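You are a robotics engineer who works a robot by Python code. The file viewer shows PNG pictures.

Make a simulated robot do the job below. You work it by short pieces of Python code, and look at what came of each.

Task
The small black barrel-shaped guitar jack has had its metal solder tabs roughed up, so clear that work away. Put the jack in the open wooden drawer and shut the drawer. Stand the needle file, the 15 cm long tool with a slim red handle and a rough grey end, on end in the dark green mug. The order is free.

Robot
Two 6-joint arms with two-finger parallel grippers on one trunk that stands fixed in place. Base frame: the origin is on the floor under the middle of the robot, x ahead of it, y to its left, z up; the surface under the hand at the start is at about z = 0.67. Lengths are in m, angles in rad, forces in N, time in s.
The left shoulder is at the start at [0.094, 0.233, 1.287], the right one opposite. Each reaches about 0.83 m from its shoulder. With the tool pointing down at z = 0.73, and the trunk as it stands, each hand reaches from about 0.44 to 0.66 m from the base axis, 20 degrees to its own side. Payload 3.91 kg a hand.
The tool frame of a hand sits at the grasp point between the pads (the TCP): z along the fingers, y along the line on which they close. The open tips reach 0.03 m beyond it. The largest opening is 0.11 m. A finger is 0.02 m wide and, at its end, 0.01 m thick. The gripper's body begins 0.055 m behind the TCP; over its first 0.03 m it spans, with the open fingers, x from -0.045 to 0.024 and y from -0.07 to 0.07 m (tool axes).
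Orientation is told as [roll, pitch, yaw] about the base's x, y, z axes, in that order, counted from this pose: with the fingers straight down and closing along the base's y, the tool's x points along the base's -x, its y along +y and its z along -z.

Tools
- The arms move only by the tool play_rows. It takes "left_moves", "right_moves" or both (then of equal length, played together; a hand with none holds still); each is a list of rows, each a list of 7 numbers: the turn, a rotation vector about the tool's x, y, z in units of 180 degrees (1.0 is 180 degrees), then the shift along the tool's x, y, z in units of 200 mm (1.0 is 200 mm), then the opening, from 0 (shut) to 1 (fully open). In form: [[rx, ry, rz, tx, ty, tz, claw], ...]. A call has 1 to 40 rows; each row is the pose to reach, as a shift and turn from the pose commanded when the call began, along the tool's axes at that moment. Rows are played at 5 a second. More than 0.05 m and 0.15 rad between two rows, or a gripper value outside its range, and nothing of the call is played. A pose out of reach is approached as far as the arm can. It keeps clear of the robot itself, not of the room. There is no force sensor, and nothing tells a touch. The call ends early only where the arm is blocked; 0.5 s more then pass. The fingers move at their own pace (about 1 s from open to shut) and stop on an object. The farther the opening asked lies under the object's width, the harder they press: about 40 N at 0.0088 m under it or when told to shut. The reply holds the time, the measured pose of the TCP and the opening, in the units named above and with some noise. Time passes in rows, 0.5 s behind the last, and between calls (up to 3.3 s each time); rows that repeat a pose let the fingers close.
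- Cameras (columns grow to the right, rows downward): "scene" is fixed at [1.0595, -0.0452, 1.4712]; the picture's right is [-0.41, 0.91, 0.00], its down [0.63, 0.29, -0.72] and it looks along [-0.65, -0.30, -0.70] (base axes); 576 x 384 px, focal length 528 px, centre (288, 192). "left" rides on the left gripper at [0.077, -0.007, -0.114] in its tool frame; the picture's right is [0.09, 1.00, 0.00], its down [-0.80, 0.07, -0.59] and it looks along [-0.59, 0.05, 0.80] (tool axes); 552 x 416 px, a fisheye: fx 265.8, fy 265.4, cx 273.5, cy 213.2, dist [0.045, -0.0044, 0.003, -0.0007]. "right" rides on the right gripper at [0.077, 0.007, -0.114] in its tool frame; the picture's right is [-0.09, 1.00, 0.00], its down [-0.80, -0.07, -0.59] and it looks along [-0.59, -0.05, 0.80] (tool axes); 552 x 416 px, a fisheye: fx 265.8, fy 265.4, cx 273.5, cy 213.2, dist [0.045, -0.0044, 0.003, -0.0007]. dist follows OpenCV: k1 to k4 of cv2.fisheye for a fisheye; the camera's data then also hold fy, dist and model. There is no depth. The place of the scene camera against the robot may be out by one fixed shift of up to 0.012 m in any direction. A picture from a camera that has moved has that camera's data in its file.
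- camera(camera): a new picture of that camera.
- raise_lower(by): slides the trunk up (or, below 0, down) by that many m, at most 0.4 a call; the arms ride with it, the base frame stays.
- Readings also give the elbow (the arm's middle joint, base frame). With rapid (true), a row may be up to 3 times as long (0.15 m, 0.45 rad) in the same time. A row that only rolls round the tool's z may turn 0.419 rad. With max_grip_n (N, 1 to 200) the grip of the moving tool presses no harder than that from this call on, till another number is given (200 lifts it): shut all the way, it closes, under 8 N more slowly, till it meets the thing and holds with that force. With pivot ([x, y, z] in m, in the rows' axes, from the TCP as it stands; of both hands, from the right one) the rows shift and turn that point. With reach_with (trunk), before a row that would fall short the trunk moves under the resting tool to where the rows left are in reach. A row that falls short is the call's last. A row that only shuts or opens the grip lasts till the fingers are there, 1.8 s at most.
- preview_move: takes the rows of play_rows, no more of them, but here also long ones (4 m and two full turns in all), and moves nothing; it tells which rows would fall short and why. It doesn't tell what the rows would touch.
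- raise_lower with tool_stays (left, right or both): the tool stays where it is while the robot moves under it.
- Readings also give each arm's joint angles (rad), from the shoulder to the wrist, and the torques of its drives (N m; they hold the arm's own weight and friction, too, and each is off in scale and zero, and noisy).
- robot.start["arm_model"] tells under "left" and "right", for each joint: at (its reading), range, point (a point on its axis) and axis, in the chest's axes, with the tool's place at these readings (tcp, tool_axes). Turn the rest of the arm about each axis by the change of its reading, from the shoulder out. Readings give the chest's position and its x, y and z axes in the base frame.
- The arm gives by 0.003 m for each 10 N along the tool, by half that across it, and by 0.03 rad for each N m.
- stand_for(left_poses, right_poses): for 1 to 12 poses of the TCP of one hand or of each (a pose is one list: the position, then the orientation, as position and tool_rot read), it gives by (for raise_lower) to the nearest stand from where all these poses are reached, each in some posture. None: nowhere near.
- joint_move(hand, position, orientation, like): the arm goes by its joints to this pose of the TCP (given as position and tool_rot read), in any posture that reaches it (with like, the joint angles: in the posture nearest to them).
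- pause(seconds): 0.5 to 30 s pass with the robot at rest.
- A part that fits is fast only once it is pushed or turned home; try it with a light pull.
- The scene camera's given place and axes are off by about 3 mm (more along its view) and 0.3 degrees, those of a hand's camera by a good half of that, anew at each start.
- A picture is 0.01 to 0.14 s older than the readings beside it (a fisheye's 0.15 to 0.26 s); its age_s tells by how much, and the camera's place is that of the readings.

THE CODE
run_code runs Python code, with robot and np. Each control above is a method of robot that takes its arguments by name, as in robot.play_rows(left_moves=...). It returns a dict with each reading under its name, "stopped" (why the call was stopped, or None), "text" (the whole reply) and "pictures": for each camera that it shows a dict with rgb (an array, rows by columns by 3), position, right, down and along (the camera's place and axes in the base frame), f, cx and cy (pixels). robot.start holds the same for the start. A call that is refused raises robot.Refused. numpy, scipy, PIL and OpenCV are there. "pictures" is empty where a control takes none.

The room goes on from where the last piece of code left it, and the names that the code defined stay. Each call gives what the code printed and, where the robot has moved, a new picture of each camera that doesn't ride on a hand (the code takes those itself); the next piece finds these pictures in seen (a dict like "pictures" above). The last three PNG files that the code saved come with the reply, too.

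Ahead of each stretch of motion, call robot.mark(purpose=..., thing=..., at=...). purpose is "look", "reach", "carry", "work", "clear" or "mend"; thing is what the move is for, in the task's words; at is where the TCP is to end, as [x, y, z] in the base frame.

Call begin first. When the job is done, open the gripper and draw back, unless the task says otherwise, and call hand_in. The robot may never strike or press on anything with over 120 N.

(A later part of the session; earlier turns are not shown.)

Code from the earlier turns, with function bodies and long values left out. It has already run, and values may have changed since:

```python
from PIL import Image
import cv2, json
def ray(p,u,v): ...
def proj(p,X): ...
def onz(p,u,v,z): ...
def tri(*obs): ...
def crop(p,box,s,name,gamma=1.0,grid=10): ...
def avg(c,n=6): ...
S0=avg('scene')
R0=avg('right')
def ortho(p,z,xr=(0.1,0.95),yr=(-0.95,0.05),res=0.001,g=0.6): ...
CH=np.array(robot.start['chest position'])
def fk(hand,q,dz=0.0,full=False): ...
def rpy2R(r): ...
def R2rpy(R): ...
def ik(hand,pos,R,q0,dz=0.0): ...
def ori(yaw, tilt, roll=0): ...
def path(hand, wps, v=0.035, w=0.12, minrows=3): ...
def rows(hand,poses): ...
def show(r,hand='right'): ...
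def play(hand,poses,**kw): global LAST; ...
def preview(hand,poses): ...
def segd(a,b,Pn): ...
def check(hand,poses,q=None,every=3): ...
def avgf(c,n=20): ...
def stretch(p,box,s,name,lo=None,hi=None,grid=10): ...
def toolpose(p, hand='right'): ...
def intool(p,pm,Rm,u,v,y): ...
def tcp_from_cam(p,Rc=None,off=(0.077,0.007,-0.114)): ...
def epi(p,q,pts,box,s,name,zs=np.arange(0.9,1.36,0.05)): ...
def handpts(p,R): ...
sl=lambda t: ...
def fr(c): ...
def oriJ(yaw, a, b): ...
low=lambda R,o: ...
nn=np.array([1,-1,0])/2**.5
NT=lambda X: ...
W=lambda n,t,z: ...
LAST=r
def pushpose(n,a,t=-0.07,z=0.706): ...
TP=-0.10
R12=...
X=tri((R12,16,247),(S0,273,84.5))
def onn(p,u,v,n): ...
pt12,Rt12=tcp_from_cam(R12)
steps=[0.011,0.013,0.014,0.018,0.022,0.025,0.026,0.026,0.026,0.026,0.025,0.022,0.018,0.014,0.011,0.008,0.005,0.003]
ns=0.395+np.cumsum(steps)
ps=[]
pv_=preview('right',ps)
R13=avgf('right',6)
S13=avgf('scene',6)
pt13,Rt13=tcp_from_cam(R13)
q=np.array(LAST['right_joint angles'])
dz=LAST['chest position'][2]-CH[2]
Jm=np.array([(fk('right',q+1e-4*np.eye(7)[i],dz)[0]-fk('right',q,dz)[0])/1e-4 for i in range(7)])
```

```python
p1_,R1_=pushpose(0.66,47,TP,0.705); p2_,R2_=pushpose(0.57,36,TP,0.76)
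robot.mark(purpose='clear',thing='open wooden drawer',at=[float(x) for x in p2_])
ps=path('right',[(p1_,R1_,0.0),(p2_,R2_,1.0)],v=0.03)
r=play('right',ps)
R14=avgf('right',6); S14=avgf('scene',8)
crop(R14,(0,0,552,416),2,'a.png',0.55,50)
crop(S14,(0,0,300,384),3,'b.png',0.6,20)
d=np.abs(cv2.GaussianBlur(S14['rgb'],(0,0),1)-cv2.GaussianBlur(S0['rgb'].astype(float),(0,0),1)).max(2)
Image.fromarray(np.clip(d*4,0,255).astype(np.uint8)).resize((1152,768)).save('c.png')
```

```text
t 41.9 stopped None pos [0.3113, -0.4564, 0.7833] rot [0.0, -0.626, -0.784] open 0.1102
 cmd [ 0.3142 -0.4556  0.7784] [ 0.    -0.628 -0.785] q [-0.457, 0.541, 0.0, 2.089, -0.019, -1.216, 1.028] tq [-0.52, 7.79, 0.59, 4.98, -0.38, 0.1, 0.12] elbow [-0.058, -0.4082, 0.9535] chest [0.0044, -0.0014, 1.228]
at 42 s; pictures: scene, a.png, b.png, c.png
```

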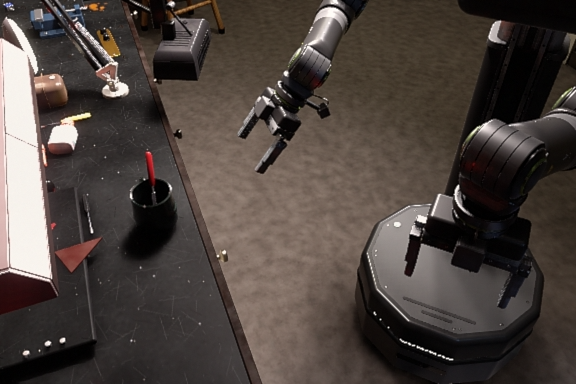

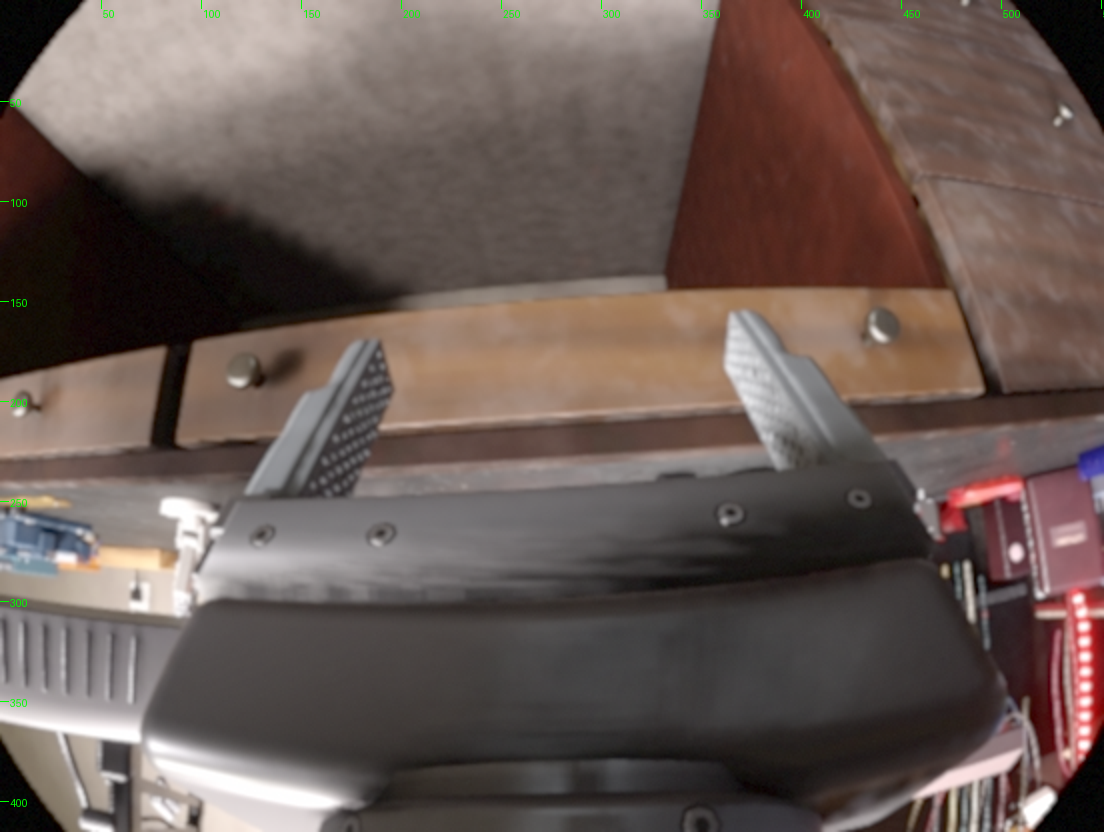

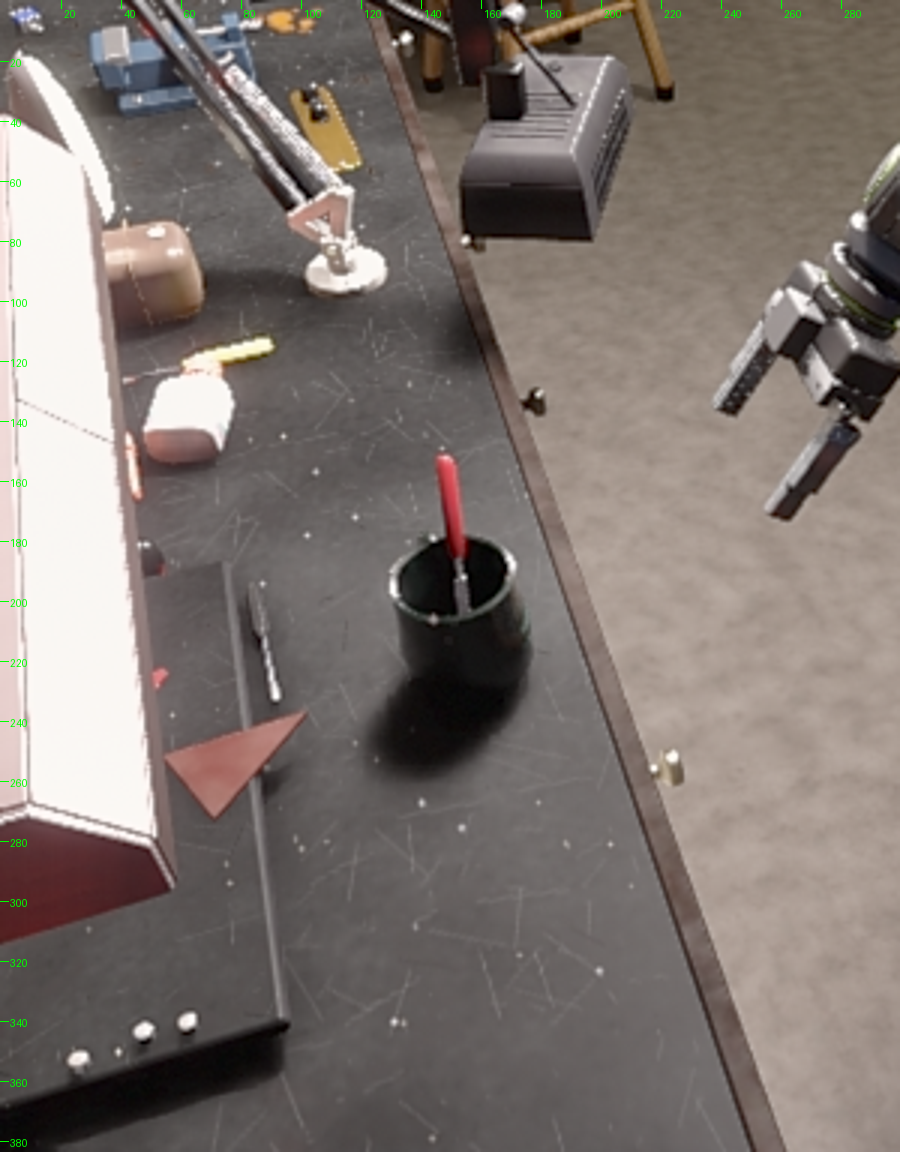

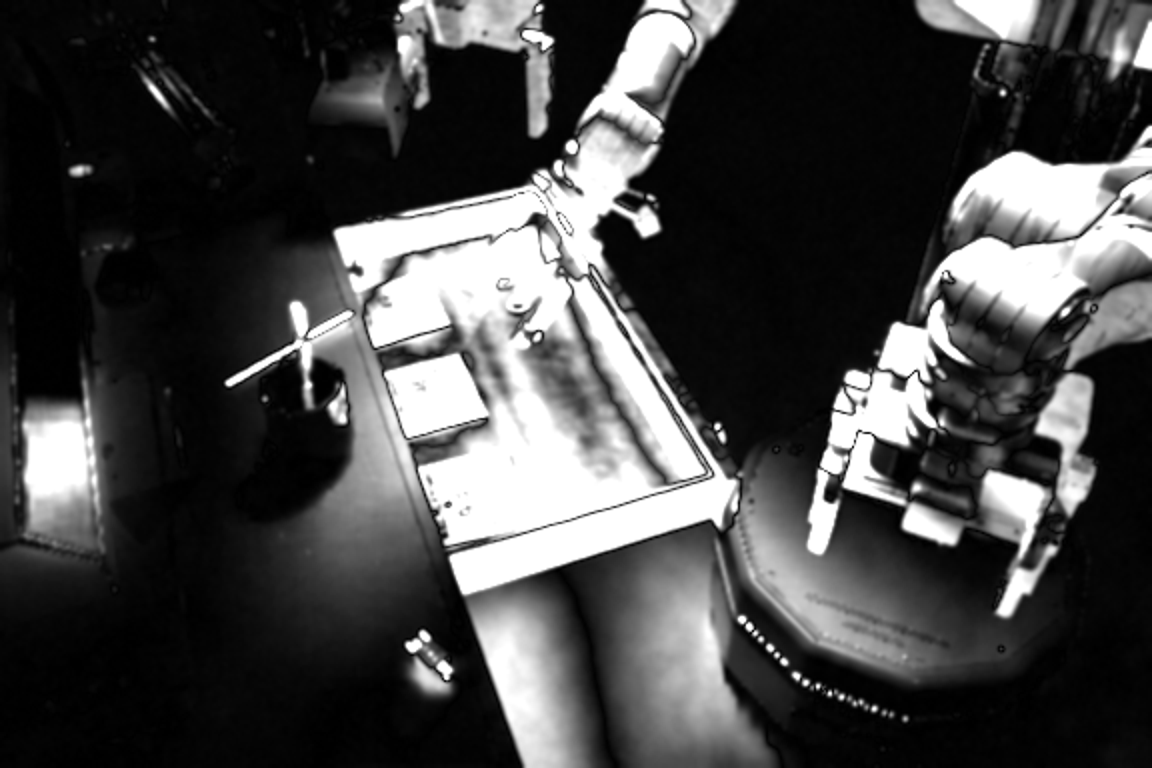

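Request:
hand_in()

```text
Handed in.
```

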